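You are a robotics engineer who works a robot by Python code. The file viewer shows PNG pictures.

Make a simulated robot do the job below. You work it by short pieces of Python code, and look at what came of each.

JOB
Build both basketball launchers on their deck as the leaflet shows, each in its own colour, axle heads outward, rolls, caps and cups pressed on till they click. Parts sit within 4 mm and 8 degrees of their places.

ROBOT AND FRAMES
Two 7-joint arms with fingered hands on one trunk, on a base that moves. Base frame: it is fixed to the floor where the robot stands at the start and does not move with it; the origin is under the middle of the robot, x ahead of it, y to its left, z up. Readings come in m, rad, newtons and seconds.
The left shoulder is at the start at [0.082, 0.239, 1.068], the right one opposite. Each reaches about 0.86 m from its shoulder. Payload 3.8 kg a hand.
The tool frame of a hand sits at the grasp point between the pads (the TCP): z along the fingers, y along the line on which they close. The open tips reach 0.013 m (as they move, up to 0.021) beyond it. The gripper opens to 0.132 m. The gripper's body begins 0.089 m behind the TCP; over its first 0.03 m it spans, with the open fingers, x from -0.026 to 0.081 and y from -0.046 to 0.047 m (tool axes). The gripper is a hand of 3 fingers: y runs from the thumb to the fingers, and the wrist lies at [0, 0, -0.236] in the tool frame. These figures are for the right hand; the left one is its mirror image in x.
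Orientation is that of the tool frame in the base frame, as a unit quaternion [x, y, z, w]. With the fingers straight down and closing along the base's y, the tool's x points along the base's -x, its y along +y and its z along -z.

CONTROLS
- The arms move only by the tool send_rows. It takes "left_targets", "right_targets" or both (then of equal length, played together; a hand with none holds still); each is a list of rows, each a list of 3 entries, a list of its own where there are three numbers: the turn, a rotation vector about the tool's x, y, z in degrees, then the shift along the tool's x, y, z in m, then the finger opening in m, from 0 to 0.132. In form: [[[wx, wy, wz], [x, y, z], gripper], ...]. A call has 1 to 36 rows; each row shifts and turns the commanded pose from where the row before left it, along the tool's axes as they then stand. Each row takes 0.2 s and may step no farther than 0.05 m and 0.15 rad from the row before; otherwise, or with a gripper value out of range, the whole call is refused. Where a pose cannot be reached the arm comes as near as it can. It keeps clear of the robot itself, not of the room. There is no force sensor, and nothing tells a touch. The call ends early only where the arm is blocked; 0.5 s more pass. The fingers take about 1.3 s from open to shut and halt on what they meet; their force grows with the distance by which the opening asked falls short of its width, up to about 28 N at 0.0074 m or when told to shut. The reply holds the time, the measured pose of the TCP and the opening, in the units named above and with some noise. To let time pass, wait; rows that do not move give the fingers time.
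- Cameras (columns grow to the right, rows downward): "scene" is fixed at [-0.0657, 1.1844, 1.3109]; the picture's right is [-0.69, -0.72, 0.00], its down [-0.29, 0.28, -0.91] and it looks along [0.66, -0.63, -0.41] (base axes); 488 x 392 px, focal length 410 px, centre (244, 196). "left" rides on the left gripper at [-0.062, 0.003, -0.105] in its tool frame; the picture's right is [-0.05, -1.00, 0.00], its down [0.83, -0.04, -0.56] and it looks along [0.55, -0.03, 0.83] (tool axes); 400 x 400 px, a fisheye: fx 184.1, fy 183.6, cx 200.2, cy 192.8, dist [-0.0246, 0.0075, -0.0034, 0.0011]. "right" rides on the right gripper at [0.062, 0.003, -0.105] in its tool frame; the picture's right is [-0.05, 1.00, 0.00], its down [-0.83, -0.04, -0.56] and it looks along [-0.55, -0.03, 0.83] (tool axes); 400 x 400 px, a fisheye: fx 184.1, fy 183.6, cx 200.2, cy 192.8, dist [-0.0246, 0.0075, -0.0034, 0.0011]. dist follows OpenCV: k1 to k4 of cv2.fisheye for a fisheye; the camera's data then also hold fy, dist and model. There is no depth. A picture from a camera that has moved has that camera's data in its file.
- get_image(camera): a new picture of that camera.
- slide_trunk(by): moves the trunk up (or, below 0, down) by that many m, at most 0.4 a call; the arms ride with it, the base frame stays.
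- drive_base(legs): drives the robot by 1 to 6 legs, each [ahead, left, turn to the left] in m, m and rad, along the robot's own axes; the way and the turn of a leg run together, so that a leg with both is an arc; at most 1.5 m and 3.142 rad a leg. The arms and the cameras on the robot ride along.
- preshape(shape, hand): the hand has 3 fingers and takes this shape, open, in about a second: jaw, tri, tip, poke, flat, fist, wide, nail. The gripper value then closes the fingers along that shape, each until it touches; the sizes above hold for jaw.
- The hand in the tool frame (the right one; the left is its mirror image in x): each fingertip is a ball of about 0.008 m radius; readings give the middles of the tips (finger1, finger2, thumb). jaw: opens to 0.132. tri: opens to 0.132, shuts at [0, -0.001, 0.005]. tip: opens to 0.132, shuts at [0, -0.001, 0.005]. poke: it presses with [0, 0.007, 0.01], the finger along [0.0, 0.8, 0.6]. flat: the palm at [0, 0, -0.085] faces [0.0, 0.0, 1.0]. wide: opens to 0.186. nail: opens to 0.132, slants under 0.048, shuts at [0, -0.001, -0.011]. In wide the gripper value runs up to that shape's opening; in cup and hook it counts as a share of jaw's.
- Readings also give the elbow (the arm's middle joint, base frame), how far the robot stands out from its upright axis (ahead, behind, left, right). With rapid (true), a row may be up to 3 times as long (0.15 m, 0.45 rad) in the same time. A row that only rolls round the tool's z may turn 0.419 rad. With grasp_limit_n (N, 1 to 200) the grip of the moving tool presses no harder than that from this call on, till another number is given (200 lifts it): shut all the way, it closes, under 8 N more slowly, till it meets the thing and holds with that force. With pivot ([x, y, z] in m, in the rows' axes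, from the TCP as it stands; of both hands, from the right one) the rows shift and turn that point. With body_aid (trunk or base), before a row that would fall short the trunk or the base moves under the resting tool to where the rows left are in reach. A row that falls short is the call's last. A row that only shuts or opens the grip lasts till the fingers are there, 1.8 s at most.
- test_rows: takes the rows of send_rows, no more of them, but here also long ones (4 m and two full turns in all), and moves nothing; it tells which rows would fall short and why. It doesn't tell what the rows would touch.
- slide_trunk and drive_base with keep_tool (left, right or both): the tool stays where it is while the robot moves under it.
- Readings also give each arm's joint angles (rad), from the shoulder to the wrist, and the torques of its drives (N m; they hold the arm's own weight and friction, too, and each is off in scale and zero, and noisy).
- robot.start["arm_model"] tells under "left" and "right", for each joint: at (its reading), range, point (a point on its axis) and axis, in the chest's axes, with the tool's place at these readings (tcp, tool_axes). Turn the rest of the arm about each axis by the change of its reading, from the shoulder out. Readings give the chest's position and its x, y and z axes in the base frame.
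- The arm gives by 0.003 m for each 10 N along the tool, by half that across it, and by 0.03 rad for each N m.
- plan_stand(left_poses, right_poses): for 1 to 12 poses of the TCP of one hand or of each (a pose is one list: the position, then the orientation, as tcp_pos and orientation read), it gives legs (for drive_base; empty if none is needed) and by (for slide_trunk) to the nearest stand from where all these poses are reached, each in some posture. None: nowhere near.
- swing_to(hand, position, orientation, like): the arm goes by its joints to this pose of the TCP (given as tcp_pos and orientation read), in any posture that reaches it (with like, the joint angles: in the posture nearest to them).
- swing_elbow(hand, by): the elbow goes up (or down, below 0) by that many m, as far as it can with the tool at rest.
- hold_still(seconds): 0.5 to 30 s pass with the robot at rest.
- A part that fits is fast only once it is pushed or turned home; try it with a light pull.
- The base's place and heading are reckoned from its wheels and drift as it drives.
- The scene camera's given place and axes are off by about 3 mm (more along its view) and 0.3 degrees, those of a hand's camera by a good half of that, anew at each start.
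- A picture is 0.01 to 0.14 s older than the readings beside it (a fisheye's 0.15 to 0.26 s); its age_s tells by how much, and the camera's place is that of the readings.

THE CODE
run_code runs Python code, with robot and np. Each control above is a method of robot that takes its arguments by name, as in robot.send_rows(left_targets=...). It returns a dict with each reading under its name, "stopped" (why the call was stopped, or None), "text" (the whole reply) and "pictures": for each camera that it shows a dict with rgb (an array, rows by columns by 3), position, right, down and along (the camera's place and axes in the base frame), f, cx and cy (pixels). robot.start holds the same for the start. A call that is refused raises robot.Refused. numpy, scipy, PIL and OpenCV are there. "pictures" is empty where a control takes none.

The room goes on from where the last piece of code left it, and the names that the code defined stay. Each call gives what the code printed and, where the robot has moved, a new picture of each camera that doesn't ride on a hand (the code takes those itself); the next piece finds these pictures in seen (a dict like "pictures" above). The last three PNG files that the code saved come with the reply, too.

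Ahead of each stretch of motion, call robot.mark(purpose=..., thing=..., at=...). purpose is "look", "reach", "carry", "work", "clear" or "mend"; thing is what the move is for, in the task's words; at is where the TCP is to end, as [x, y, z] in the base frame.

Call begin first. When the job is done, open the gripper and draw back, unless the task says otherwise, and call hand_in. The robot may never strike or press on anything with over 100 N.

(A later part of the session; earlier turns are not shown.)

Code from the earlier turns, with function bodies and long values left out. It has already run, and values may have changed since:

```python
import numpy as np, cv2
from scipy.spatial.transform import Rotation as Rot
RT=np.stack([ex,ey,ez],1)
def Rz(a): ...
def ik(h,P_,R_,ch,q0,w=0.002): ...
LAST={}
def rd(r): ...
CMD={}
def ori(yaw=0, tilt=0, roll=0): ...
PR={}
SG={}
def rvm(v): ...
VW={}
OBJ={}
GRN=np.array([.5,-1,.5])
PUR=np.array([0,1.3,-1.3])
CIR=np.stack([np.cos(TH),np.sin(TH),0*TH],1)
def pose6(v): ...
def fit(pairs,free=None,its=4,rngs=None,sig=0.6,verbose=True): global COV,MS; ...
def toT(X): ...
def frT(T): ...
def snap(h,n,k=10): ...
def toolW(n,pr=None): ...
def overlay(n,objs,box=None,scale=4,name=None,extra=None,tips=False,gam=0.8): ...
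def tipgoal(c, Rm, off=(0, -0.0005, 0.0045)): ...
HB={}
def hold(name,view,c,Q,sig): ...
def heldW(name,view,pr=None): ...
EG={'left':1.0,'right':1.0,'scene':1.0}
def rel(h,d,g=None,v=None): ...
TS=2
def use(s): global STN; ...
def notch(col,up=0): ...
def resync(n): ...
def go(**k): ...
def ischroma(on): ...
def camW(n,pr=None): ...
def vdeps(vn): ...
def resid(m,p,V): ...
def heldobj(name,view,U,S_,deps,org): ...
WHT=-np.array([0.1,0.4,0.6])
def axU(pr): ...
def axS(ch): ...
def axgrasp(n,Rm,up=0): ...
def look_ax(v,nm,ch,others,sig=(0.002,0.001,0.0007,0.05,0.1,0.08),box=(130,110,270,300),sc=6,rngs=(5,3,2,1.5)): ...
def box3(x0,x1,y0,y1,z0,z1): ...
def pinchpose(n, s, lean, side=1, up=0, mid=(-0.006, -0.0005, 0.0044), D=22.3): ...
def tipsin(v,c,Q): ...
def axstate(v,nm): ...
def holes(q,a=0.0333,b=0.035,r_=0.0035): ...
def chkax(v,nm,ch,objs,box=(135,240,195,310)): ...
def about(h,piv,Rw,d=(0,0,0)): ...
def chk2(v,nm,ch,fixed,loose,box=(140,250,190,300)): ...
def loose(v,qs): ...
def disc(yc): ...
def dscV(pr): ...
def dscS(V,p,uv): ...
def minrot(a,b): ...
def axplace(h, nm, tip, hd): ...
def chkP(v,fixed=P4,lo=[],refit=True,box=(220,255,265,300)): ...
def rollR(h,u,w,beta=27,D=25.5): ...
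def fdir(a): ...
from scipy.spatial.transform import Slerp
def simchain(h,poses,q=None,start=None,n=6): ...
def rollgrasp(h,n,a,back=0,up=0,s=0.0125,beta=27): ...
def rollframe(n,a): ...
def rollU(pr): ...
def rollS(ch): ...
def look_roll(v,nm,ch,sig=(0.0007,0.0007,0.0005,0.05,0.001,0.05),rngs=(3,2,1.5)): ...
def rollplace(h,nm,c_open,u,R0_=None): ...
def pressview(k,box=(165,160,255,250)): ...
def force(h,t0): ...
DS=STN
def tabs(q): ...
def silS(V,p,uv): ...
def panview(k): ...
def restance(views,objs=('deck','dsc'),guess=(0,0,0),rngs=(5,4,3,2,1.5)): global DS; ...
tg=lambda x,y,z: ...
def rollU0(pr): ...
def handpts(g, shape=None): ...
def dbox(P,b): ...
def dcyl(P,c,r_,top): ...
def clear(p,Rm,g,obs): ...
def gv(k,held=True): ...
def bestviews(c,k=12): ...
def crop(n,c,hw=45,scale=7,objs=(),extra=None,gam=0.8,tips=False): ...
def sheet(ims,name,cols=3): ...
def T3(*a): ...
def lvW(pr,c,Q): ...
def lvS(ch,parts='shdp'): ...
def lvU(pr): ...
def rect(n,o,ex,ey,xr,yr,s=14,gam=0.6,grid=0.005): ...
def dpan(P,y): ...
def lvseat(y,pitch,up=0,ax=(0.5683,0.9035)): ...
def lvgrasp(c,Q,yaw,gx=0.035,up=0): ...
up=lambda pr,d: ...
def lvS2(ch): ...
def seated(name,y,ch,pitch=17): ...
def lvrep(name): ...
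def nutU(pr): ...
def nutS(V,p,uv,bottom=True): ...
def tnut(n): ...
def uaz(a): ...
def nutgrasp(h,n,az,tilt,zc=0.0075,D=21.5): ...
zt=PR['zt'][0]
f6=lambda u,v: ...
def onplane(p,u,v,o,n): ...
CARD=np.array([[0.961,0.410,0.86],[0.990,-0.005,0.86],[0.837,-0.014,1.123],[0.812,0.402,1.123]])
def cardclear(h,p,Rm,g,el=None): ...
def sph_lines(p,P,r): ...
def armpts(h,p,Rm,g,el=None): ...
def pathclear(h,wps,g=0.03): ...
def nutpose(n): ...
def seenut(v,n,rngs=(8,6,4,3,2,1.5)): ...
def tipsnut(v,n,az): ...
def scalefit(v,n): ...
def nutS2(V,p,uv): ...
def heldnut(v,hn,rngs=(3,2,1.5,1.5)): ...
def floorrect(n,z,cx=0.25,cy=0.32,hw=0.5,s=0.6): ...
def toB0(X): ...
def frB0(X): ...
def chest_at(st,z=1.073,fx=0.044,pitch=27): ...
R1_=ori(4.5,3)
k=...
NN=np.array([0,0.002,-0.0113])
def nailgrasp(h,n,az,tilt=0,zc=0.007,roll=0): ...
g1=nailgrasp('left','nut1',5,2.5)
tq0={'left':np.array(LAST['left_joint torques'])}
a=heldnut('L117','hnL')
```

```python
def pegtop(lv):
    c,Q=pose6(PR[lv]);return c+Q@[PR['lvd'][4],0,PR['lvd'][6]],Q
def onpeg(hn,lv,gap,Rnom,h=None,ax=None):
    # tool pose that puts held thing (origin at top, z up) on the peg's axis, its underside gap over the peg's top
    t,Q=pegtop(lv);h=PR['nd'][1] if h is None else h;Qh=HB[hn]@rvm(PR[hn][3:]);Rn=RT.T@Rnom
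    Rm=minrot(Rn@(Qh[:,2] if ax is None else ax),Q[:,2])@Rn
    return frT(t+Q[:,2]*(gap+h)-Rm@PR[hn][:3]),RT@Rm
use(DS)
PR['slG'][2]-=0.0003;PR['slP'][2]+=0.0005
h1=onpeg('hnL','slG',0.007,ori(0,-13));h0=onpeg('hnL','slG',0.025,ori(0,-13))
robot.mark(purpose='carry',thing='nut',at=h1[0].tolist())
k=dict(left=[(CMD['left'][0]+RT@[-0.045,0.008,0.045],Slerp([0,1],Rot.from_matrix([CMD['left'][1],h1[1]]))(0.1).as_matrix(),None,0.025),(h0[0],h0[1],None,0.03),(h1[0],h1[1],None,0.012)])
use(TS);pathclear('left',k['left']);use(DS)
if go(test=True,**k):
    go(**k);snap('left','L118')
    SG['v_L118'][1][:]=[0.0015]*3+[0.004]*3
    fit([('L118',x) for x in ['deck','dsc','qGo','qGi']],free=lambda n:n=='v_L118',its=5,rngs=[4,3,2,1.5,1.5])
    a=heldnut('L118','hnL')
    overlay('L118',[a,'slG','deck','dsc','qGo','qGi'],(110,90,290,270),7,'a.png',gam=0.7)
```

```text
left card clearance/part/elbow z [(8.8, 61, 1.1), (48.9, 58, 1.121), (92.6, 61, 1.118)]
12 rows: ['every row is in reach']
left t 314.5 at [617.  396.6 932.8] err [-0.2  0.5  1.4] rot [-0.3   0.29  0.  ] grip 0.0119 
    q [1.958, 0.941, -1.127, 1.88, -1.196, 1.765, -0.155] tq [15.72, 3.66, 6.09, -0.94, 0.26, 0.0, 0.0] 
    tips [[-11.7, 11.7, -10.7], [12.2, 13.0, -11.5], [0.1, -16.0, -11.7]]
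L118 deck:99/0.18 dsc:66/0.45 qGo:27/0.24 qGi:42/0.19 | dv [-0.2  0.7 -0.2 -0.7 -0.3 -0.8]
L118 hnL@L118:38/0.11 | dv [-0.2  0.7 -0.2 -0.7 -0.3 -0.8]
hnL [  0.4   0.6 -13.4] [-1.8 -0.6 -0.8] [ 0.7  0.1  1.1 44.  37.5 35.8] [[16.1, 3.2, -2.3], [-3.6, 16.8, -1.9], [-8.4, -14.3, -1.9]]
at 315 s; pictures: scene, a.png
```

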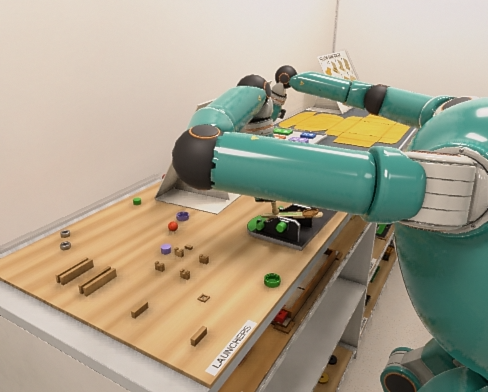

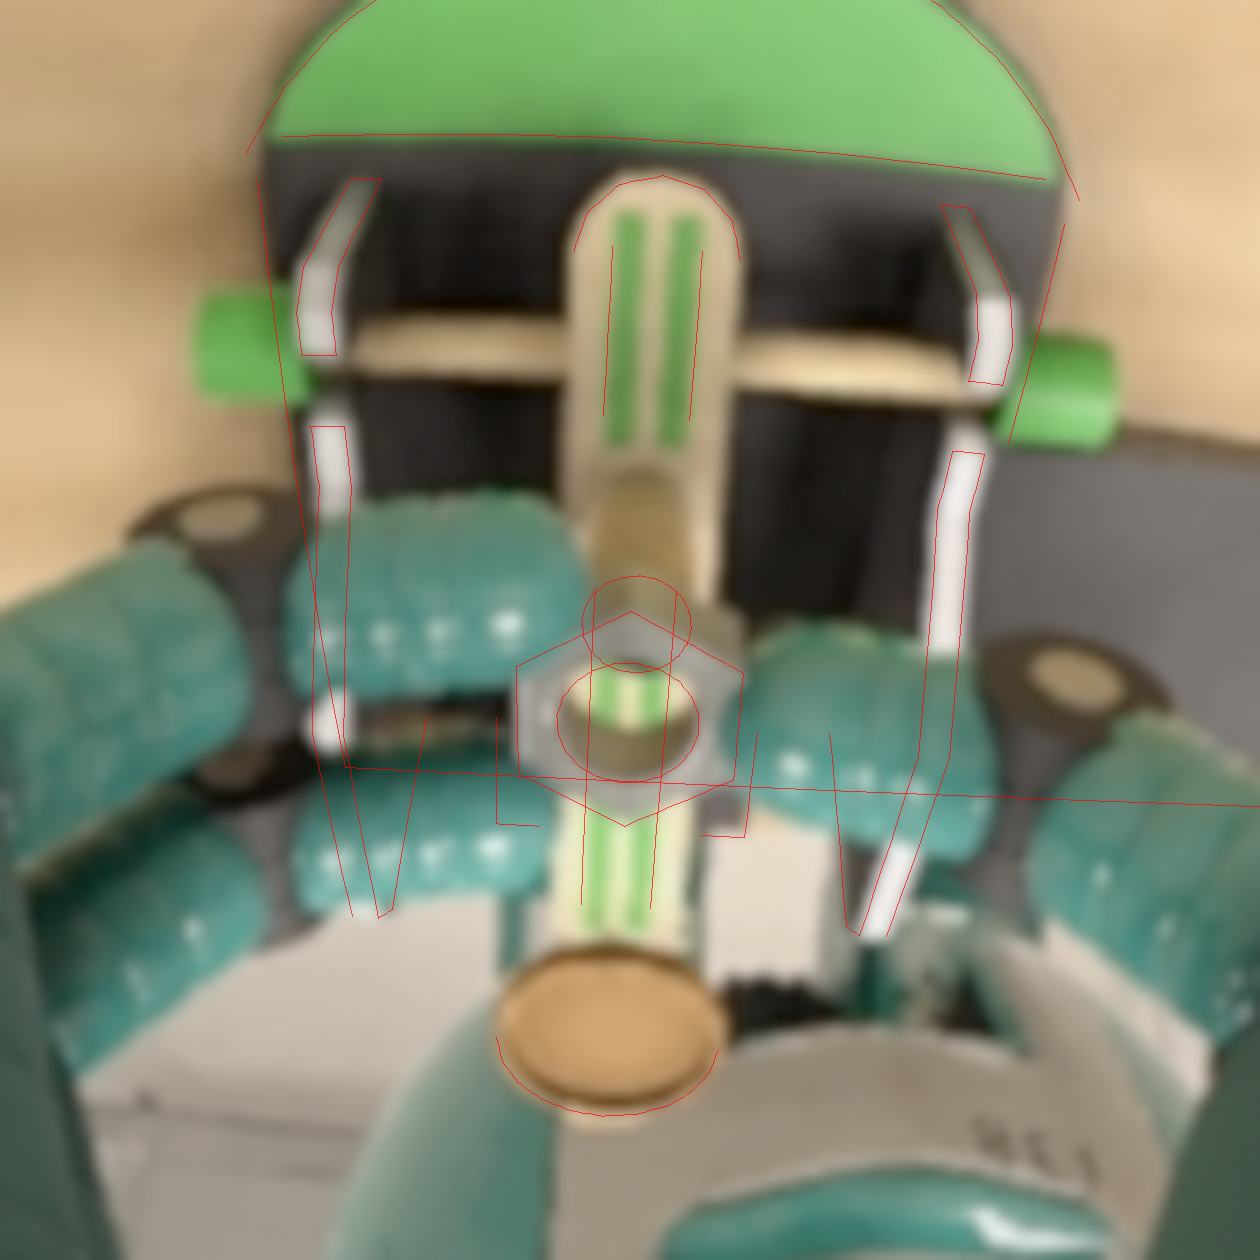

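```python
def lvS3(ch):
    b=lvS(ch,'sd')
    def f(V,p,uv): return b(V,p,uv)+[(i,i+1,130,WHT) for i in range(6)]
    return f
for n,ch in(('slG',GRN),('slP',PUR)): OBJ[n+'n']=(OBJ[n][0],OBJ[n][1],lvS3(ch))
fit([('R105','slG'),('L118','slGn')],free=lambda n:n=='slG',its=3,rngs=[2,1.5,1.5]);lvrep('slG')
def relpeg(hn,v,lv,h=None):
    t,Q=pegtop(lv);c,Qn=heldW(hn,v);h=PR['nd'][1] if h is None else h;b=c-Qn[:,2]*h
    print('underside from peg top',np.round((b-t)@Q*1000,1),'tilt',np.round(np.degrees(Qn[:,2]@Q)[:2],1))
relpeg('hnL','L118','slG');resync('L118')
tq0={'left':np.array(LAST['left_joint torques'])}
Rn=CMD['left'][1];w1=onpeg('hnL','slG',0.003,Rn);w2=onpeg('hnL','slG',-0.004,Rn)
go(left=[(w1[0],w1[1],None,0.003),(w2[0],w2[1],None,0.002)]);snap('left','L119');force('left',tq0['left'])
SG['v_L119'][1][:]=[0.0015]*3+[0.004]*3;PR['v_L119'][:]=PR['v_L118']
fit([('L119',x) for x in ['deck','dsc','qGo','qGi']],free=lambda n:n=='v_L119',its=3,rngs=[2,1.5,1.5])
a=heldnut('L119','hnL');relpeg('hnL','L119','slG')
overlay('L119',[a,'slG'],(150,110,250,260),8,'a.png',gam=0.7)
```

```text
R105 slG:111/0.22 | dv [-1.8  0.2 -0.8  0.7 -0.6 -2. ]
L118 slGn:59/0.27 | dv [-0.2  0.7 -0.2 -0.7 -0.3 -0.8]
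slG axle pt [0.5686 0.3963 0.9033] angles [-0.6 15.4 -0.2] peg top [0.6155 0.3964 0.929 ] dish [0.5263 0.3966 0.9227]
underside from peg top [-0.5  0.4  7.6] tilt [-0.6 -0.4]
resync left [616.6 396.5 932.4] d [-0.6  0.4  1. ] [-0.36  0.3  -0.02]
left t 316.4 at [614.2 396.9 920.5] err [ 0.3  0.9 -0.6] rot [ 0.31 -0.11 -0.07] grip 0.0119 
    q [1.932, 0.942, -1.134, 1.895, -1.211, 1.745, -0.154] tq [15.59, 3.81, 6.33, -0.59, 0.25, 0.03, -0.01] 
    tips [[-11.7, 11.7, -10.7], [12.1, 12.0, -12.0], [0.2, -17.3, -11.2]]
left F [-0.1  0.1  0.2] Jy [-0.11  0.32 -0.16  0.   -0.04  0.23  0.  ] res [-0.18  0.11  0.21  0.34 -0.04 -0.   -0.01]
L119 deck:94/0.13 dsc:67/0.55 qGo:33/0.30 qGi:43/0.21 | dv [-0.2 -0.4 -0.1 -3.  -0.7 -1.2]
L119 hnL@L119:41/0.17 | dv [-0.2 -0.4 -0.1 -3.  -0.7 -1.2]
hnL [  0.5   0.  -13.1] [-0.7 -1.4 -0.9] [ 0.8  0.1  1.1 42.9 39.5 36.9] [[16.5, 3.6, -2.3], [-3.7, 16.3, -1.4], [-8.7, -15.0, -1.8]]
underside from peg top [-0.2  0.2 -5.2] tilt [-0.2 -1.5]
at 316 s; pictures: scene, a.png
```

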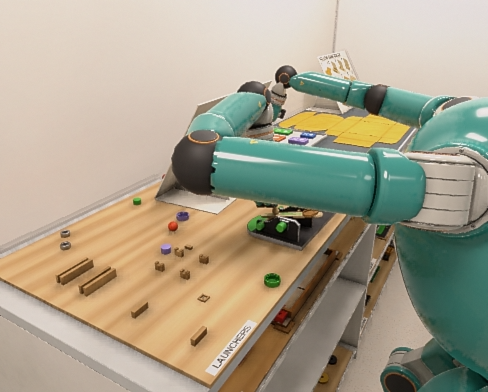

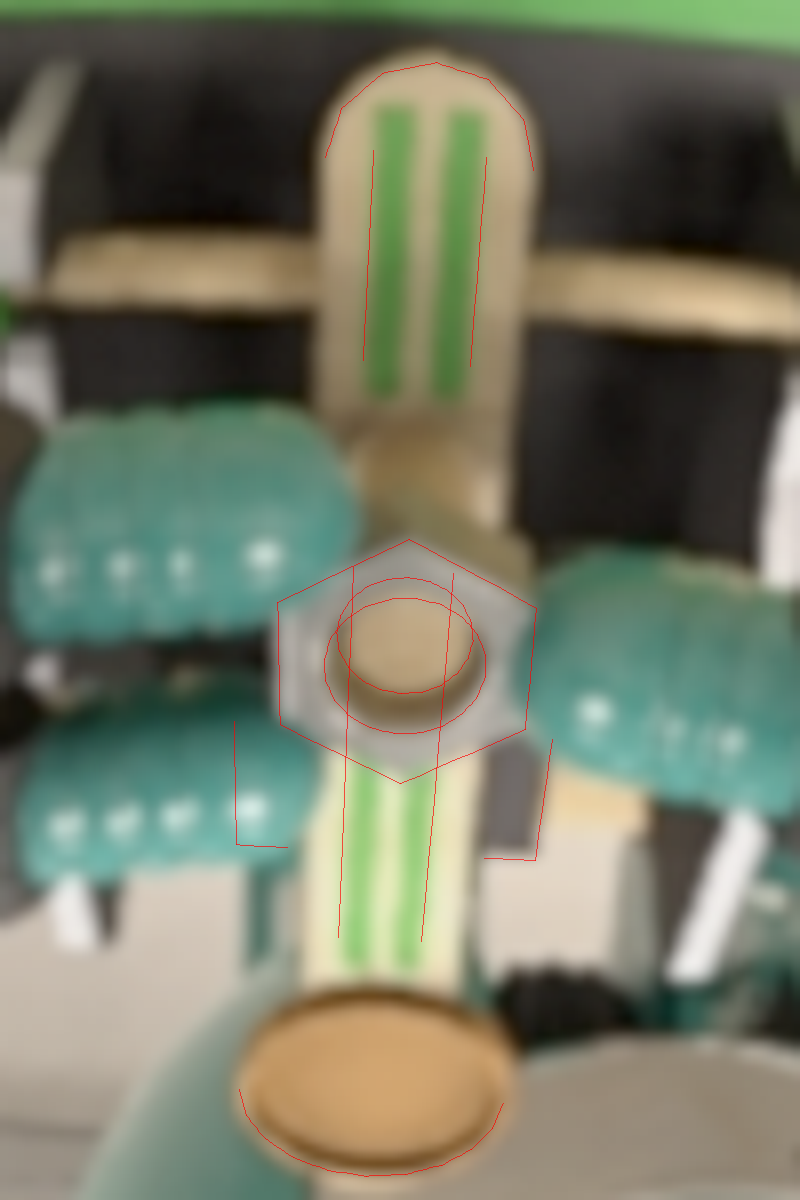

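```python
resync('L119')
Rn=CMD['left'][1];w3=onpeg('hnL','slG',-0.016,Rn)
go(left=[(w3[0],w3[1],None,0.004)],rest=1,quiet=True)
robot.mark(purpose='clear',thing='nut',at=(w3[0]+[0.01,0,0.04]).tolist())
go(grip={'left':0.024},rest=1,quiet=True)
ax=pegtop('slG')[1][:,2]
go(left=[rel('left',ax*0.034,0.029,0.012)]);snap('left','L120')
SG['v_L120'][1][:]=[0.0015]*3+[0.004]*3;PR['v_L120'][:]=PR['v_L119']
fit([('L120',x) for x in ['deck','dsc','qGo','qGi']],free=lambda n:n=='v_L120',its=3,rngs=[3,2,1.5])
overlay('L120',['slGn'],(40,60,360,330),4,'a.png',gam=0.7)
use(TS)
ex=[CARD[[0,1,2,3,0]]];ex=[np.linspace(CARD[1],CARD[2],20),np.linspace(CARD[1],CARD[0],20)]
overlay('R113',[],None,3,'b.png',extra=ex)
```

```text
resync left [613.6 396.5 920.2] d [-0.3  0.5 -0.9] [ 0.1  -0.1  -0.07]
left t 320.7 at [620.5 396.5 942.4] err [ 0.6  0.  -0.2] rot [0.11 0.   0.28] grip 0.0277 
    q [1.967, 0.958, -1.117, 1.857, -1.164, 1.759, -0.175] tq [15.72, 3.0, 6.26, -0.83, 0.25, -0.01, -0.02] 
    tips [[-12.1, 22.1, -11.0], [11.9, 22.3, -10.9], [-0.5, -23.2, -11.6]]
L120 deck:98/0.21 dsc:69/0.51 qGo:28/0.25 qGi:42/0.21 | dv [-0.2 -0.9  0.2  0.6 -0.4 -3.1]
at 321 s; pictures: scene, a.png, b.png
```

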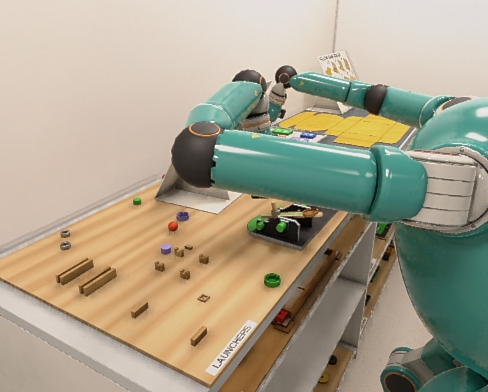

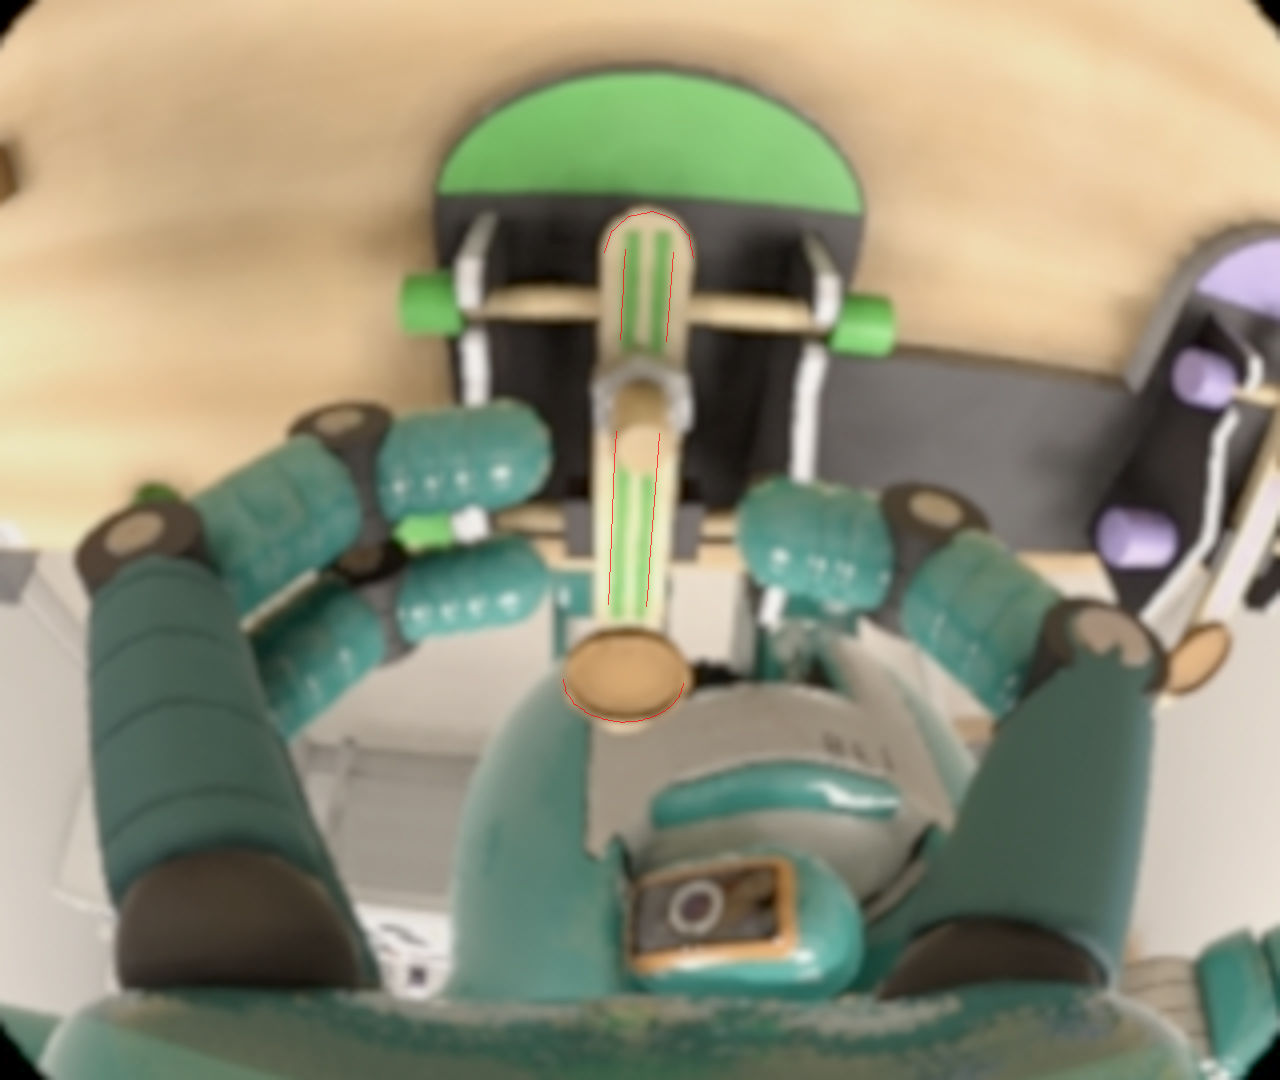

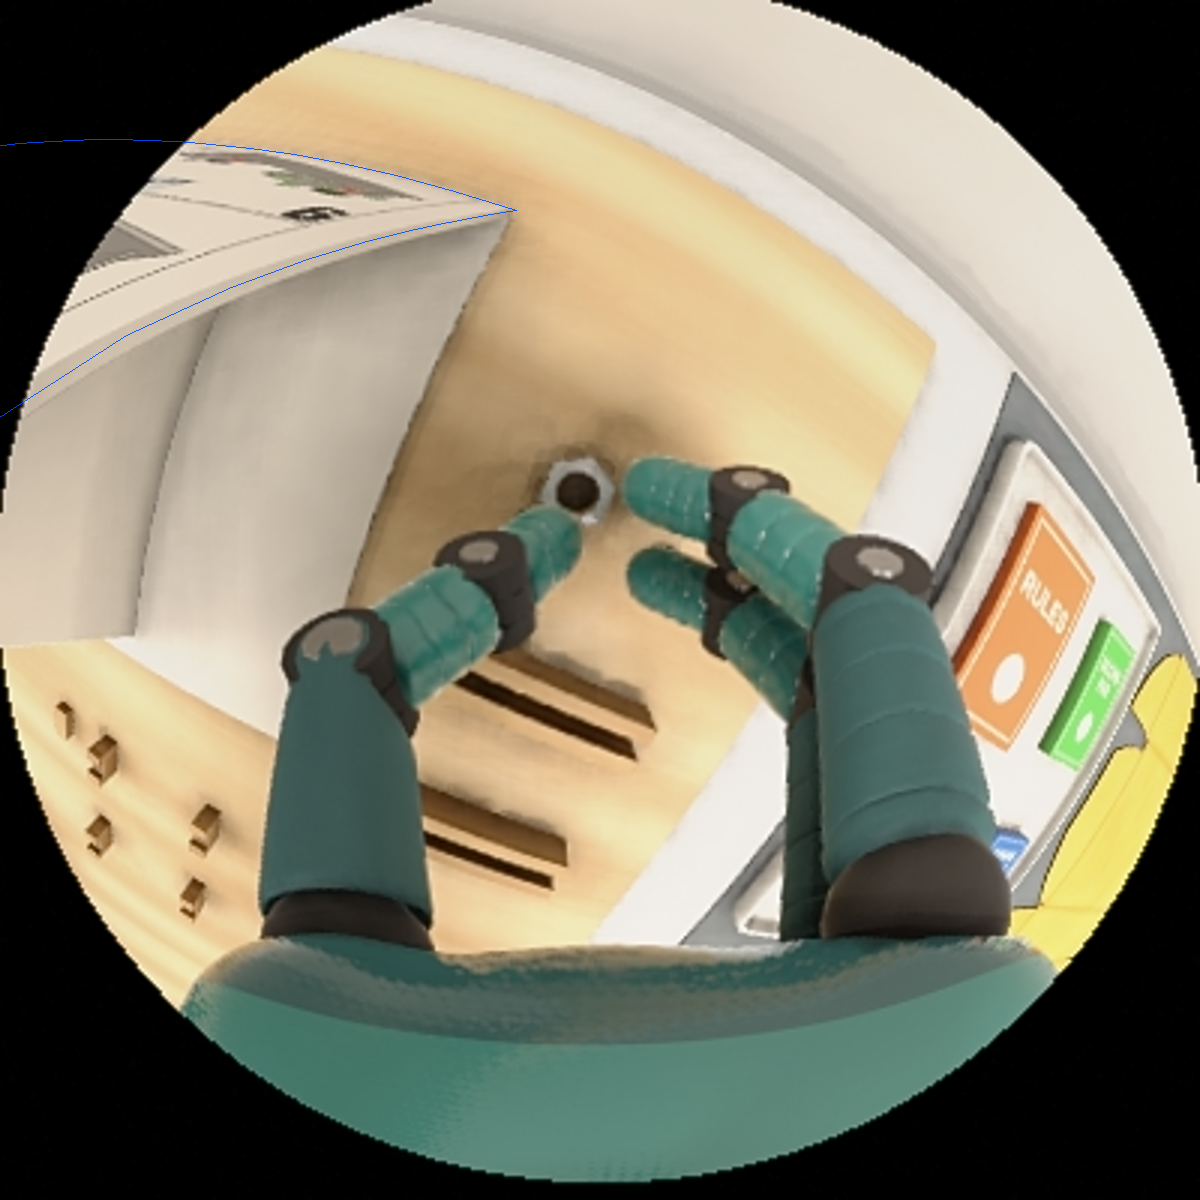

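```python
tp,Rm=toolW('L120');p=camW('L120')
for nm,u,v,x in(('f dist',343,418,-0.021),('f prox',138,533,-0.022),('t dist',933,508,-0.010),('t prox',1110,638,-0.011)):
    X=onplane(p,40+u/4-.5,60+v/4-.5,tp+Rm@[x,0,0],Rm[:,0]);print(nm,np.round(Rm.T@(X-tp),4))
```

```text
f dist [-0.021   0.0416 -0.0203]
f prox [-0.022   0.0559 -0.051 ]
t dist [-0.01   -0.0423 -0.0186]
t prox [-0.011  -0.0572 -0.0492]
at 321 s; pictures: none, as the robot has not moved
```

```python
def nailpts(g):
    yt=g/2+0.0085;out=[]
    for x,s in((0.012,1),(-0.012,1),(0,-1)):
        P=np.array([[x,s*yt,-0.0113],[x,s*(yt+0.0195),-0.0195],[x,s*(0.0565+0.6*(yt-0.0225)),-0.050],[x,s*0.033,-0.095]]);rr=[0.0085,0.0098,0.012,0.013]
        for i in range(3):
            for t in np.linspace(0,1,6): out.append(np.r_[P[i]*(1-t)+P[i+1]*t,rr[i]*(1-t)+rr[i+1]*t])
    return np.array(out)
SHP={'left':'nail','right':'nail'}
def armpts(h,p,Rm,g,el=None):
    s=1 if h=='right' else -1
    B=[[0,y,z,0.029] for y in(-0.018,0.018) for z in(-0.112,-0.13)]+[[0,0,-0.155,0.04],[0,0,-0.18,0.043],[0,0,-0.2,0.043]]
    H=np.vstack([nailpts(g) if SHP[h]=='nail' else handpts(g)]+B+[[s*0.0675,0.003,-0.1135,0.018],[s*0.05,0,-0.14,0.018],[0,0,-0.236,0.046]])
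    P=toT(p+H[:,:3]@Rm.T);r=H[:,3]
    if el is not None:
        F=P[-1]+np.linspace(0,1,16)[1:,None]*(el-P[-1]);P=np.vstack([P,F]);r=np.r_[r,np.linspace(0.042,0.06,15)]
    return P,r
use(TS)
q0=np.array(LAST['right_joint angles'])
for st,zc_,fx in(((0.209,0.3224,-0.62),1.073,0.044),((0.205,0.20,8),1.073,0.044)):
  ch=chest_at(st,zc_,fx)
  for az in(6,-54):
    for t,ro in((0,3),(3,3),(5,2),(5,4),(7,2),(7,4),(9,3)):
        a=np.degrees(PR['nut4'][2])-90;a=a+60*np.round((az-a)/60);Rm=ori(180+a,t,ro);p=tipgoal(np.r_[PR['nut4'][:2],zt+0.006],Rm,NN)
        q,e,an,el=ik('right',p,Rm,ch,q0,w=0.003);print(st,az,t,ro,'q4 %.2f e %.4f a %.1f'%(q[3],e,an),np.round(el,2),cardclear('right',p,Rm,0.029,el),np.round(q[4:],2))
```

```text
(0.209, 0.3224, -0.62) 6 0 3 q4 0.20 e 0.0078 a 2.7 [0.61 0.   1.08] (np.float64(-2.2), 67, 79) [-1.8   1.58 -1.84]
(0.209, 0.3224, -0.62) 6 3 3 q4 0.21 e 0.0031 a 1.0 [0.61 0.   1.08] (np.float64(2.1), 66, 79) [-1.81  1.56 -1.84]
(0.209, 0.3224, -0.62) 6 5 2 q4 0.35 e 0.0003 a 0.1 [ 0.6  -0.02  1.08] (np.float64(4.4), 66, 79) [-1.81  1.56 -1.76]
(0.209, 0.3224, -0.62) 6 5 4 q4 0.28 e 0.0006 a 0.2 [ 0.61 -0.01  1.08] (np.float64(9.1), 66, 79) [-1.8   1.55 -1.81]
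(0.209, 0.3224, -0.62) 6 7 2 q4 0.53 e 0.0001 a 0.0 [ 0.59 -0.04  1.07] (np.float64(10.7), 65, 79) [-1.8   1.54 -1.67]
(0.209, 0.3224, -0.62) 6 7 4 q4 0.49 e 0.0001 a 0.0 [ 0.59 -0.04  1.07] (np.float64(16.1), 55, 79) [-1.78  1.54 -1.7 ]
(0.209, 0.3224, -0.62) 6 9 3 q4 0.63 e 0.0001 a 0.0 [ 0.59 -0.06  1.06] (np.float64(15.5), 55, 79) [-1.78  1.52 -1.63]
(0.209, 0.3224, -0.62) -54 0 3 q4 0.19 e 0.0086 a 2.9 [0.61 0.01 1.08] (np.float64(-2.2), 67, 79) [-1.81  1.57 -0.79]
(0.209, 0.3224, -0.62) -54 3 3 q4 0.20 e 0.0039 a 1.3 [0.61 0.   1.08] (np.float64(1.6), 67, 79) [-1.82  1.55 -0.8 ]
(0.209, 0.3224, -0.62) -54 5 2 q4 0.25 e 0.0005 a 0.2 [ 0.61 -0.    1.08] (np.float64(1.7), 66, 79) [-1.84  1.55 -0.77]
(0.209, 0.3224, -0.62) -54 5 4 q4 0.22 e 0.0012 a 0.4 [ 0.61 -0.    1.08] (np.float64(7.4), 66, 79) [-1.82  1.54 -0.8 ]
(0.209, 0.3224, -0.62) -54 7 2 q4 0.48 e 0.0000 a 0.0 [ 0.6  -0.04  1.07] (np.float64(10.4), 65, 79) [-1.83  1.55 -0.65]
(0.209, 0.3224, -0.62) -54 7 4 q4 0.44 e 0.0001 a 0.0 [ 0.6  -0.03  1.07] (np.float64(13.5), 47, 79) [-1.81  1.54 -0.68]
(0.209, 0.3224, -0.62) -54 9 3 q4 0.60 e 0.0000 a 0.0 [ 0.59 -0.06  1.06] (np.float64(12.7), 47, 79) [-1.82  1.53 -0.6 ]
(0.205, 0.2, 8) 6 0 3 q4 0.80 e 0.0000 a 0.0 [ 0.63 -0.14  1.06] (np.float64(12.2), 55, 79) [-1.73  1.68 -1.36]
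(0.205, 0.2, 8) 6 3 3 q4 0.92 e 0.0000 a 0.0 [ 0.62 -0.16  1.06] (np.float64(12.5), 55, 79) [-1.73  1.63 -1.3 ]
(0.205, 0.2, 8) 6 5 2 q4 0.99 e 0.0000 a 0.0 [ 0.62 -0.16  1.06] (np.float64(11.2), 55, 79) [-1.75  1.61 -1.26]
(0.205, 0.2, 8) 6 5 4 q4 0.98 e 0.0000 a 0.0 [ 0.62 -0.17  1.06] (np.float64(15.2), 55, 79) [-1.72  1.6  -1.28]
(0.205, 0.2, 8) 6 7 2 q4 1.05 e 0.0000 a 0.0 [ 0.61 -0.17  1.05] (np.float64(12.3), 55, 79) [-1.76  1.58 -1.23]
(0.205, 0.2, 8) 6 7 4 q4 1.04 e 0.0000 a 0.0 [ 0.61 -0.18  1.05] (np.float64(16.1), 55, 79) [-1.73  1.56 -1.25]
(0.205, 0.2, 8) 6 9 3 q4 1.10 e 0.0000 a 0.0 [ 0.61 -0.18  1.05] (np.float64(15.5), 55, 79) [-1.75  1.54 -1.21]
(0.205, 0.2, 8) -54 0 3 q4 0.78 e 0.0000 a 0.0 [ 0.63 -0.14  1.06] (np.float64(12.7), 47, 79) [-1.77  1.69 -0.33]
(0.205, 0.2, 8) -54 3 3 q4 0.90 e 0.0001 a 0.0 [ 0.62 -0.15  1.05] (np.float64(12.7), 47, 79) [-1.77  1.65 -0.27]
(0.205, 0.2, 8) -54 5 2 q4 0.97 e 0.0001 a 0.0 [ 0.62 -0.16  1.05] (np.float64(11.9), 47, 79) [-1.79  1.63 -0.23]
(0.205, 0.2, 8) -54 5 4 q4 0.96 e 0.0001 a 0.0 [ 0.62 -0.16  1.05] (np.float64(13.5), 47, 79) [-1.76  1.61 -0.24]
(0.205, 0.2, 8) -54 7 2 q4 1.03 e 0.0001 a 0.0 [ 0.61 -0.17  1.05] (np.float64(12.0), 47, 79) [-1.8  1.6 -0.2]
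(0.205, 0.2, 8) -54 7 4 q4 1.03 e 0.0001 a 0.0 [ 0.61 -0.17  1.05] (np.float64(13.5), 47, 79) [-1.77  1.59 -0.21]
(0.205, 0.2, 8) -54 9 3 q4 1.09 e 0.0001 a 0.0 [ 0.61 -0.18  1.05] (np.float64(12.7), 47, 79) [-1.8   1.57 -0.18]
at 321 s; pictures: none, as the robot has not moved
```

```python
def nailgrasp(h,n,az,tilt=0,zc=0.007,roll=0):
    a=np.degrees(PR[n][2])-90;a=a+60*np.round((az-a)/60)
    Rm=ori(a+(0 if h=='left' else 180),tilt,roll);return tipgoal(np.r_[PR[n][:2],PR['zt'][0]+zc],Rm,NN),Rm
SHP['right']='jaw';el=toT(LAST['right_elbow'])
for g in(0.03,0.08,0.132):
    P,r_=armpts('right',CMD['right'][0],CMD['right'][1],g,el);print(cardclear('right',CMD['right'][0],CMD['right'][1],g,el),np.round((P[:,2]-r_).min(),3))
SHP['right']='nail'
g4=nailgrasp('right','nut4',6,7,0.006,3)
k=dict(right=[(g4[0]+RT@[-0.012,-0.008,0.04],Slerp([0,1],Rot.from_matrix([CMD['right'][1],g4[1]]))(0.6).as_matrix(),0.04,0.01),(g4[0]+[0,0,0.018],g4[1],0.029,0.008)])
pathclear('right',k['right'],0.06);go(test=True,**k)
```

```text
(np.float64(28.5), 63, 79) 0.891
(np.float64(28.5), 63, 79) 0.887
(np.float64(28.5), 63, 79) 0.884
right card clearance/part/elbow z [(22.5, 63, 1.072), (10.5, 66, 1.077)]
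10 rows: ['every row is in reach']
at 321 s; pictures: scene
```

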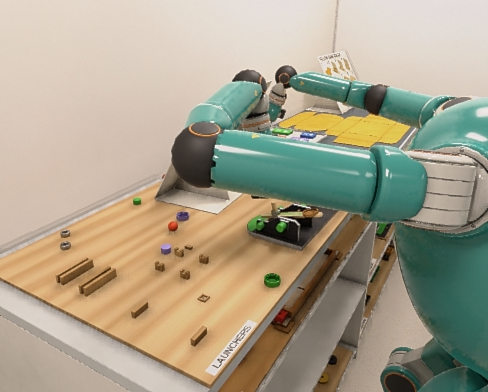

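```python
robot.mark(purpose='mend',thing='nut',at=g4[0].tolist())
r=rd(robot.preshape(shape='nail',hand='right'));print(r['stopped']);CMD['right'][2]=0.132
g4=nailgrasp('right','nut4',6,7.5,0.006,3.5)
k=dict(right=[(g4[0]+RT@[-0.012,-0.008,0.046],Slerp([0,1],Rot.from_matrix([CMD['right'][1],g4[1]]))(0.5).as_matrix(),0.04,0.004),(g4[0]+[0,0,0.018],g4[1],0.029,0.008)])
go(rest=3,**k);snap('right','R121');snap('scene','S121')
seenut('R121','nut4');print(tipsnut('R121','nut4',6));el=toT(LAST['right_elbow']);print(el,cardclear('right',np.array(LAST['right_tcp_pos']),CMD['right'][1],0.029,el))
overlay('R121',['nut4'],None,3,'a.png',tips=True)
```

```text
None
right t 324.6 at [919.1 -62.4 870.9] err [-0.8 -0.9 -1.7] rot [0.23 0.14 0.04] grip 0.0299 
    q [1.833, 0.883, -0.942, 0.492, -1.772, 1.552, -1.698] tq [17.56, 7.1, 2.32, 1.83, 0.1, -0.1, -0.15] 
    tips [[11.1, 22.9, -10.9], [-12.1, 21.7, -10.3], [0.5, -23.5, -11.6]]
R121 nut4:59/0.63 | dv [0. 0. 0. 0. 0. 0.]
nut4 [ 0.9189 -0.0633] 33.2
[[11.3, -21.4, 22.8], [-11.7, -21.3, 19.1], [-2.0, 24.3, 24.3]]
[ 0.5937 -0.0442  1.0817] (np.float64(14.1), 55, 79)
at 325 s; pictures: scene, a.png
```

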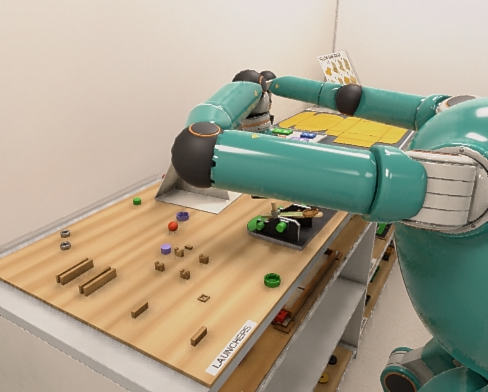

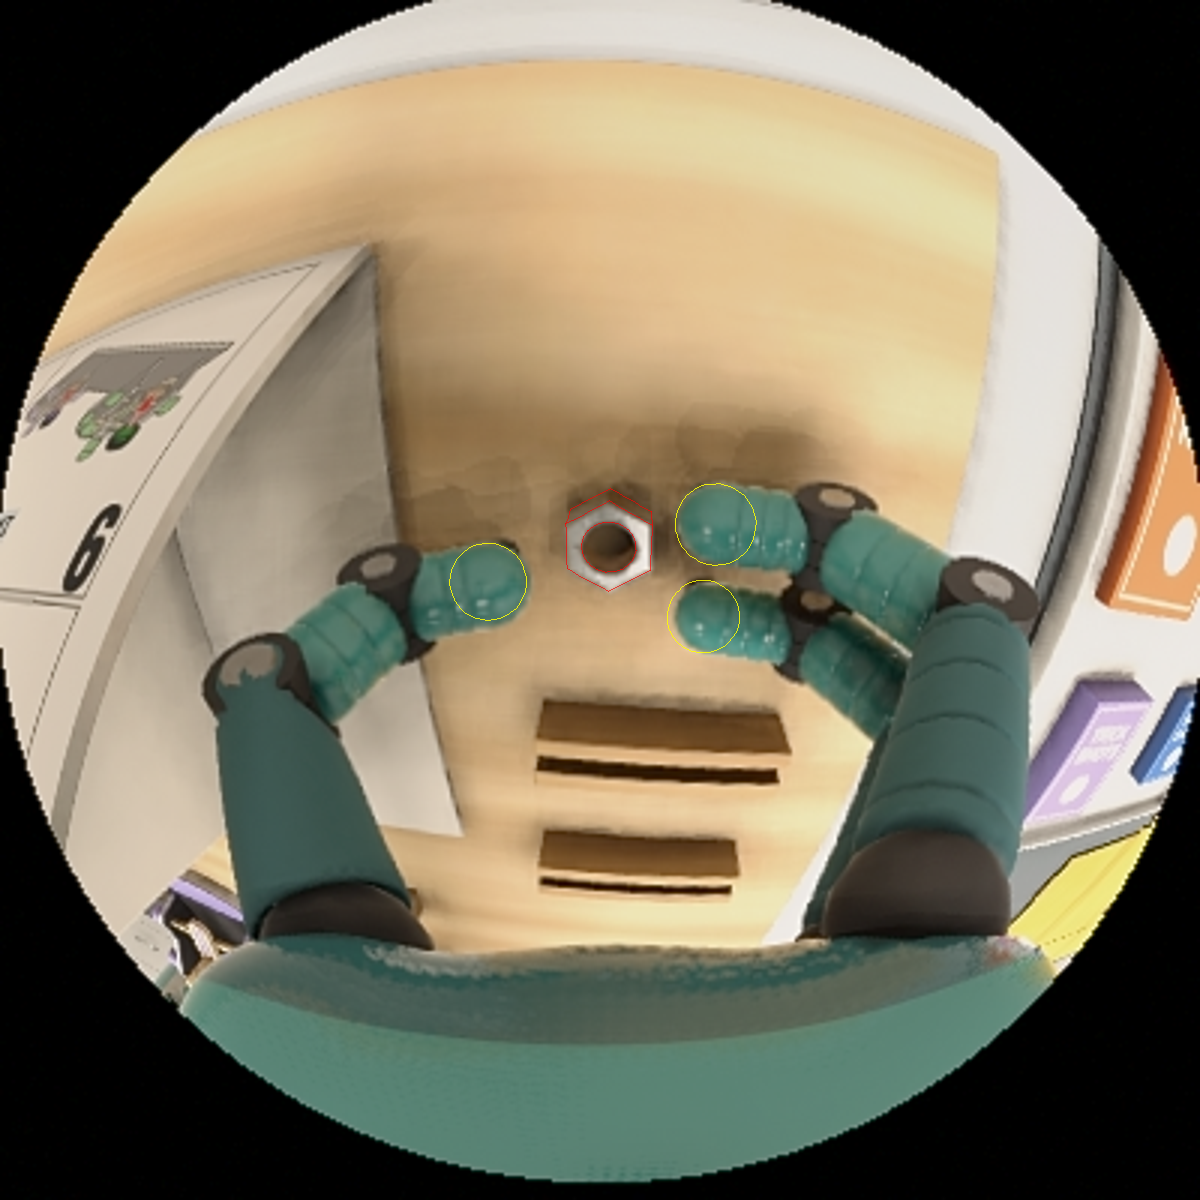

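```python
resync('R121')
g4=nailgrasp('right','nut4',6,7,0.0052,2.6);pathclear('right',[g4],0.029)
tq0={'right':np.array(LAST['right_joint torques'])}
go(right=[(g4[0]+[0,0,0.008],g4[1],None,0.006),(g4[0],g4[1],None,0.004)]);snap('right','R122');force('right',tq0['right'])
seenut('R122','nut4',(3,2,1.5));print(tipsnut('R122','nut4',6))
crop('R122',nutpose('nut4')[0],60,8,['nut4'],tips=True,gam=0.7).save('a.png')
```

```text
resync right [919.2 -61.8 871.3] d [-0.7 -0.4 -1.3] [0.17 0.14 0.03]
right card clearance/part/elbow z [(11.3, 65, 1.072)]
right t 326.7 at [919.7 -61.3 857.3] err [-0.4 -0.5  3.6] rot [-0.21 -0.1   0.2 ] grip 0.0294 
    q [1.82, 0.862, -0.955, 0.476, -1.785, 1.531, -1.646] tq [16.19, 5.12, 1.85, 1.34, 0.27, 0.0, -0.05] 
    tips [[11.1, 22.9, -10.9], [-11.7, 21.4, -11.9], [0.5, -23.5, -11.6]]
right F [ 0.1  1.1 -3.4] Jy [ 0.2  -0.63  0.17  0.3   0.24  0.   -0.  ] res [ 0.43 -0.62 -0.13 -0.52 -0.04  0.02  0.1 ]
R122 nut4:60/0.52 | dv [0. 0. 0. 0. 0. 0.]
nut4 [ 0.918  -0.0634] 35.9
[[10.8, -21.3, 9.1], [-11.8, -18.7, 7.3], [2.2, 25.5, 10.1]]
at 327 s; pictures: scene, a.png
```

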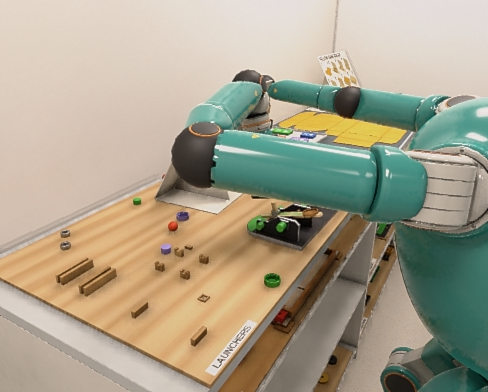

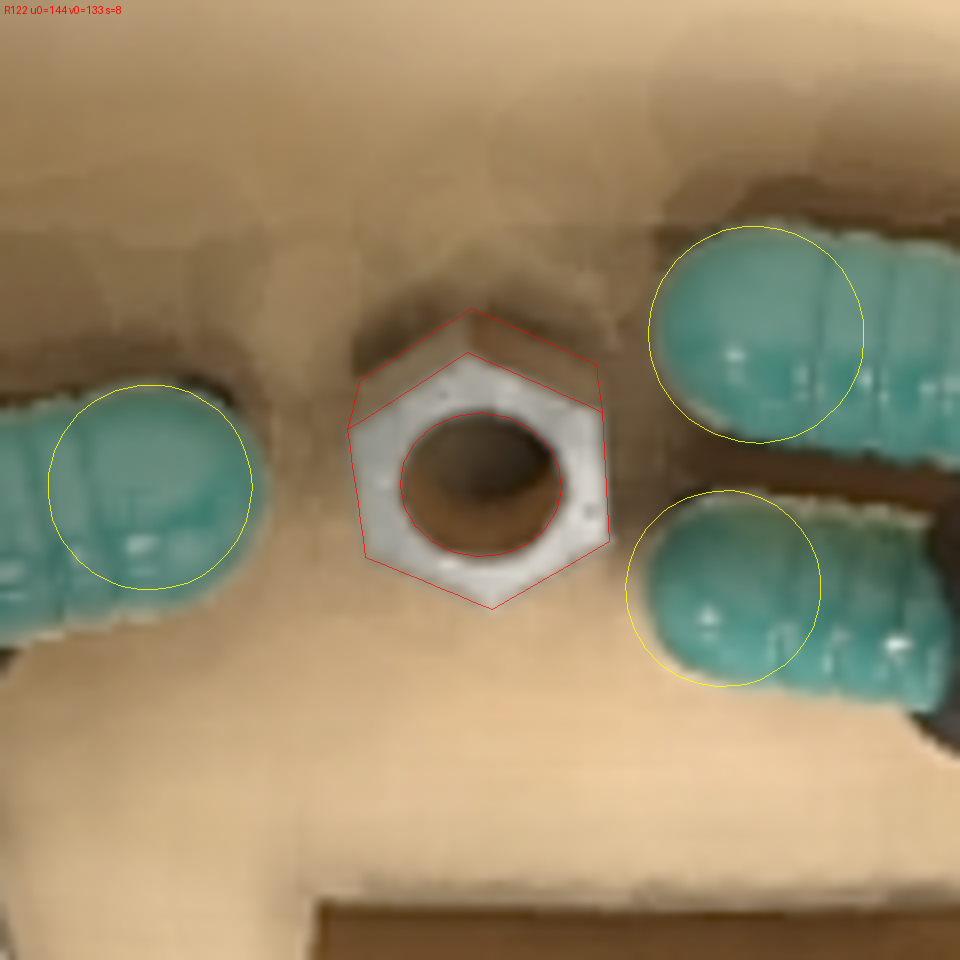

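```python
go(right=[rel('right',[-0.0005,0,-0.003],v=0.003)],grip={'right':0.0},grasp_limit_n=5,rest=1);snap('right','R123',3);force('right',tq0['right'])
seenut('R123','nut4',(3,2,1.5));print(tipsnut('R123','nut4',6))
hold('hnR','R123',*nutpose('nut4'),[0.002]*3+[0.1]*3)
robot.mark(purpose='carry',thing='nut',at=(CMD['right'][0]+[0,0,0.03]).tolist())
go(right=[rel('right',[-0.001,-0.001,0.016],v=0.008),rel('right',[-0.008,-0.005,0.030],v=0.008)]);snap('right','R124')
a=heldnut('R124','hnR')
sheet([crop('R123',nutpose('nut4')[0],45,8,['nut4'],tips=True,gam=0.7),crop('R124',heldW('hnR','R124')[0],45,8,[a],gam=0.7)],'a.png',2)
```

```text
right t 328.4 at [919.9 -62.2 855.6] err [ 0.3 -1.4  4.9] rot [-0.31  0.03  0.2 ] grip 0.0147 
    q [1.819, 0.862, -0.956, 0.475, -1.787, 1.527, -1.648] tq [14.41, 3.89, 1.98, 2.29, 0.82, -0.1, -0.01] 
    tips [[11.8, 11.9, -11.9], [-11.3, 16.5, -13.0], [0.1, -16.7, -12.6]]
right F [ 0.8  3.2 -6.5] Jy [ 0.2  -0.63  0.17  0.3   0.24  0.   -0.  ] res [-0.1   0.19  0.05  0.    0.03 -0.01  0.14]
R123 nut4:33/0.53 | dv [0. 0. 0. 0. 0. 0.]
nut4 [ 0.9181 -0.0638] 27.3
[[13.2, -9.0, 8.4], [-9.2, -16.0, 6.5], [-1.5, 18.2, 8.5]]
right t 330.1 at [911.9 -65.  882.3] err [0.3 0.8 1.6] rot [ 0.02 -0.01  0.33] grip 0.0118 
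    q [1.822, 0.932, -0.946, 0.59, -1.77, 1.581, -1.595] tq [18.65, 5.98, 2.57, 1.04, 0.15, -0.26, -0.13] 
    tips [[12.5, 10.2, -10.0], [-11.4, 15.1, -11.7], [0.5, -15.7, -12.4]]
R124 hnR@R124:51/0.58 | dv [0. 0. 0. 0. 0. 0.]
hnR [ -1.4   1.4 -12.5] [ -3.7 -10.2   1.9] [ 0.9  0.2  1.4 39.6 31.8 46.5] [[8.5, -13.8, -3.5], [-15.0, -7.9, -0.3], [9.2, 14.6, 0.1]]
at 330 s; pictures: scene, a.png
```

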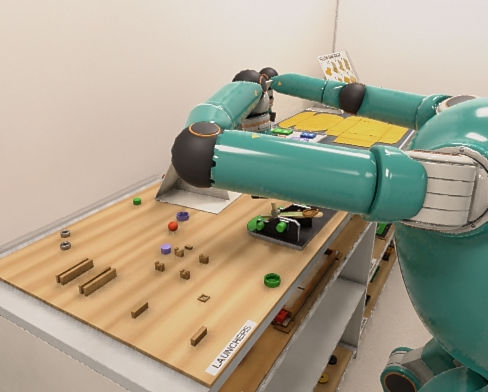

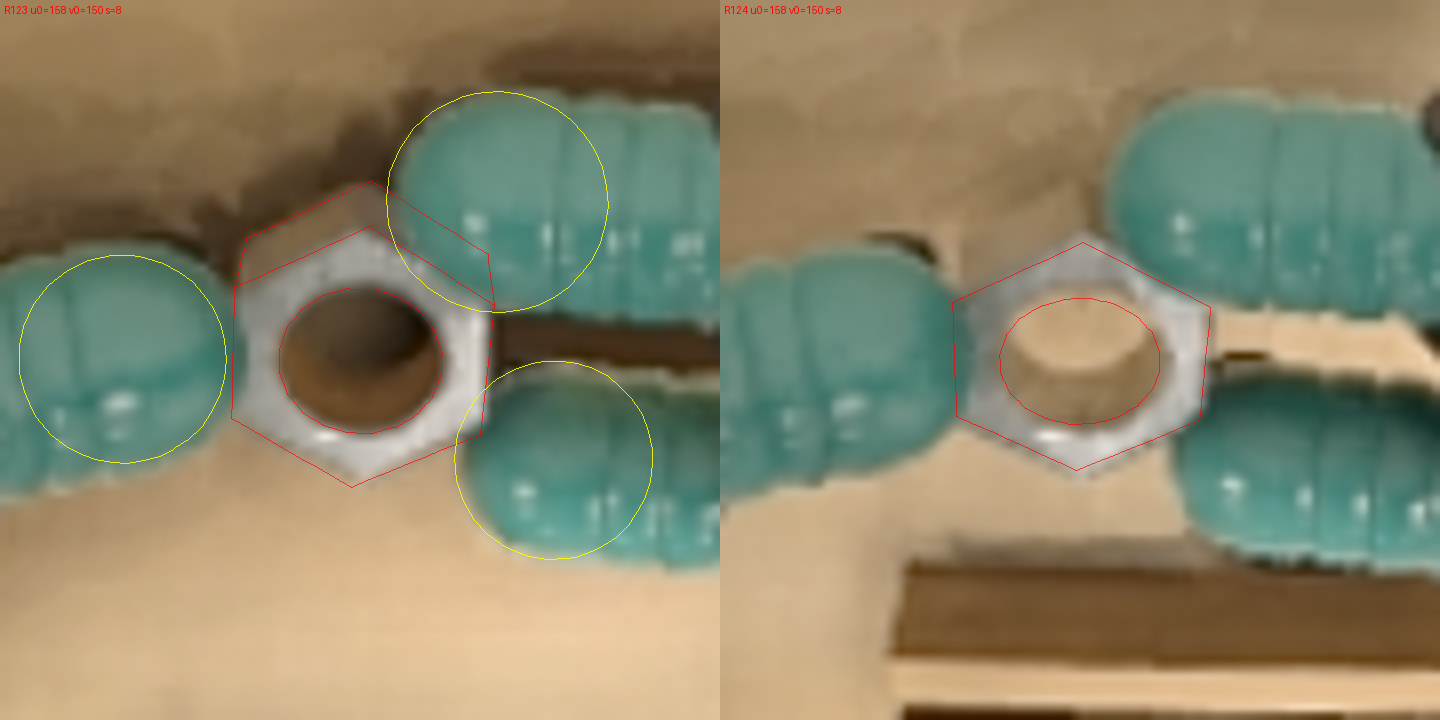

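```python
def nutU2(pr):
    U=nutU(pr);return np.vstack([U,CIR*pr['nd'][2]-[0,0,pr['nd'][1]],[[0,0,-pr['nd'][1]]]])  #34..53, 54
def nutS3(low=True):
    def f(V,p,uv):
        out=[(i,(i+1)%6,32,np.array([2.,0,0])) for i in range(6)]+[(12+i,12+(i+1)%20,32,np.array([-1.5,0.3,0])) for i in range(20)]
        if low:
            poly=uv[12:32].astype(np.float32)
            out+=[(34+i,34+(i+1)%20,54,np.array([0,-1.,0])) for i in range(20) if cv2.pointPolygonTest(poly,tuple(map(float,(uv[34+i]+uv[34+(i+1)%20])/2)),True)>2.5]
        return out
    return f
def heldnut(v,hn,rngs=(2.5,2,1.5,1.5),low=True):
    o=heldobj(hn,v,nutU2,nutS3(low),['nd'],np.zeros(3));W=VW[v];m,im,gm=W['mask'],W['img'],EG[W['cam']]
    x=im.astype(np.float32);sat=np.sqrt((x[...,0]-x[...,2]-6)**2+(x[...,1]-x[...,2]-4)**2)
    W['mask']=np.zeros_like(m);W['img']=np.stack([sat,x.mean(2),0*sat],-1).astype(np.float32);EG[W['cam']]=1.0
    try: fit([(v,o)],free=lambda m:m==hn,its=len(rngs),rngs=rngs)
    finally: W['mask']=m;W['img']=im;EG[W['cam']]=gm;W['gm']=None
    Qh=HB[hn]@rvm(PR[hn][3:]);print(hn,np.round(PR[hn][:3]*1000,1),'axis in tool',np.round(np.degrees(Qh[:2,2]),1),np.round(COV[hn]*1000,1),tipsin(v,*heldW(hn,v)).tolist());return o
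PR['hnR'][:]=SG['hnR'][0];print(PR['hnR'],np.degrees(HB['hnR'][:2,2]));SG['hnR'][1][:]=[0.0015,0.002,0.001,0.1,0.1,0.1]
a=heldnut('R124','hnR');b=heldnut('L117','hnL')
sheet([crop('L117',heldW('hnL','L117')[0],30,12,[b],gam=0.7),crop('R124',heldW('hnR','R124')[0],30,12,[a],gam=0.7)],'a.png',2)
```

```text
[-0.0002  0.0015 -0.0141  0.      0.      0.    ] [ 7.0986 -1.8315]
R124 hnR@R124:61/0.29 | dv [0. 0. 0. 0. 0. 0.]
hnR [ -0.7   1.5 -13.6] axis in tool [3.9 0. ] [ 0.5  0.1  0.7 33.5 22.1 35.9] [[7.9, -13.8, -2.7], [-15.6, -7.2, -2.6], [9.0, 14.7, -1.1]]
L117 hnL@L117:63/0.17 | dv [0. 0. 0. 0. 0. 0.]
hnL [  0.6   0.6 -12.6] axis in tool [-1.4  0.9] [ 0.6  0.1  0.9 27.7 25.1 33.7] [[16.4, 3.1, -1.4], [-3.4, 16.6, -1.2], [-8.1, -14.5, -1.2]]
at 330 s; pictures: a.png
```

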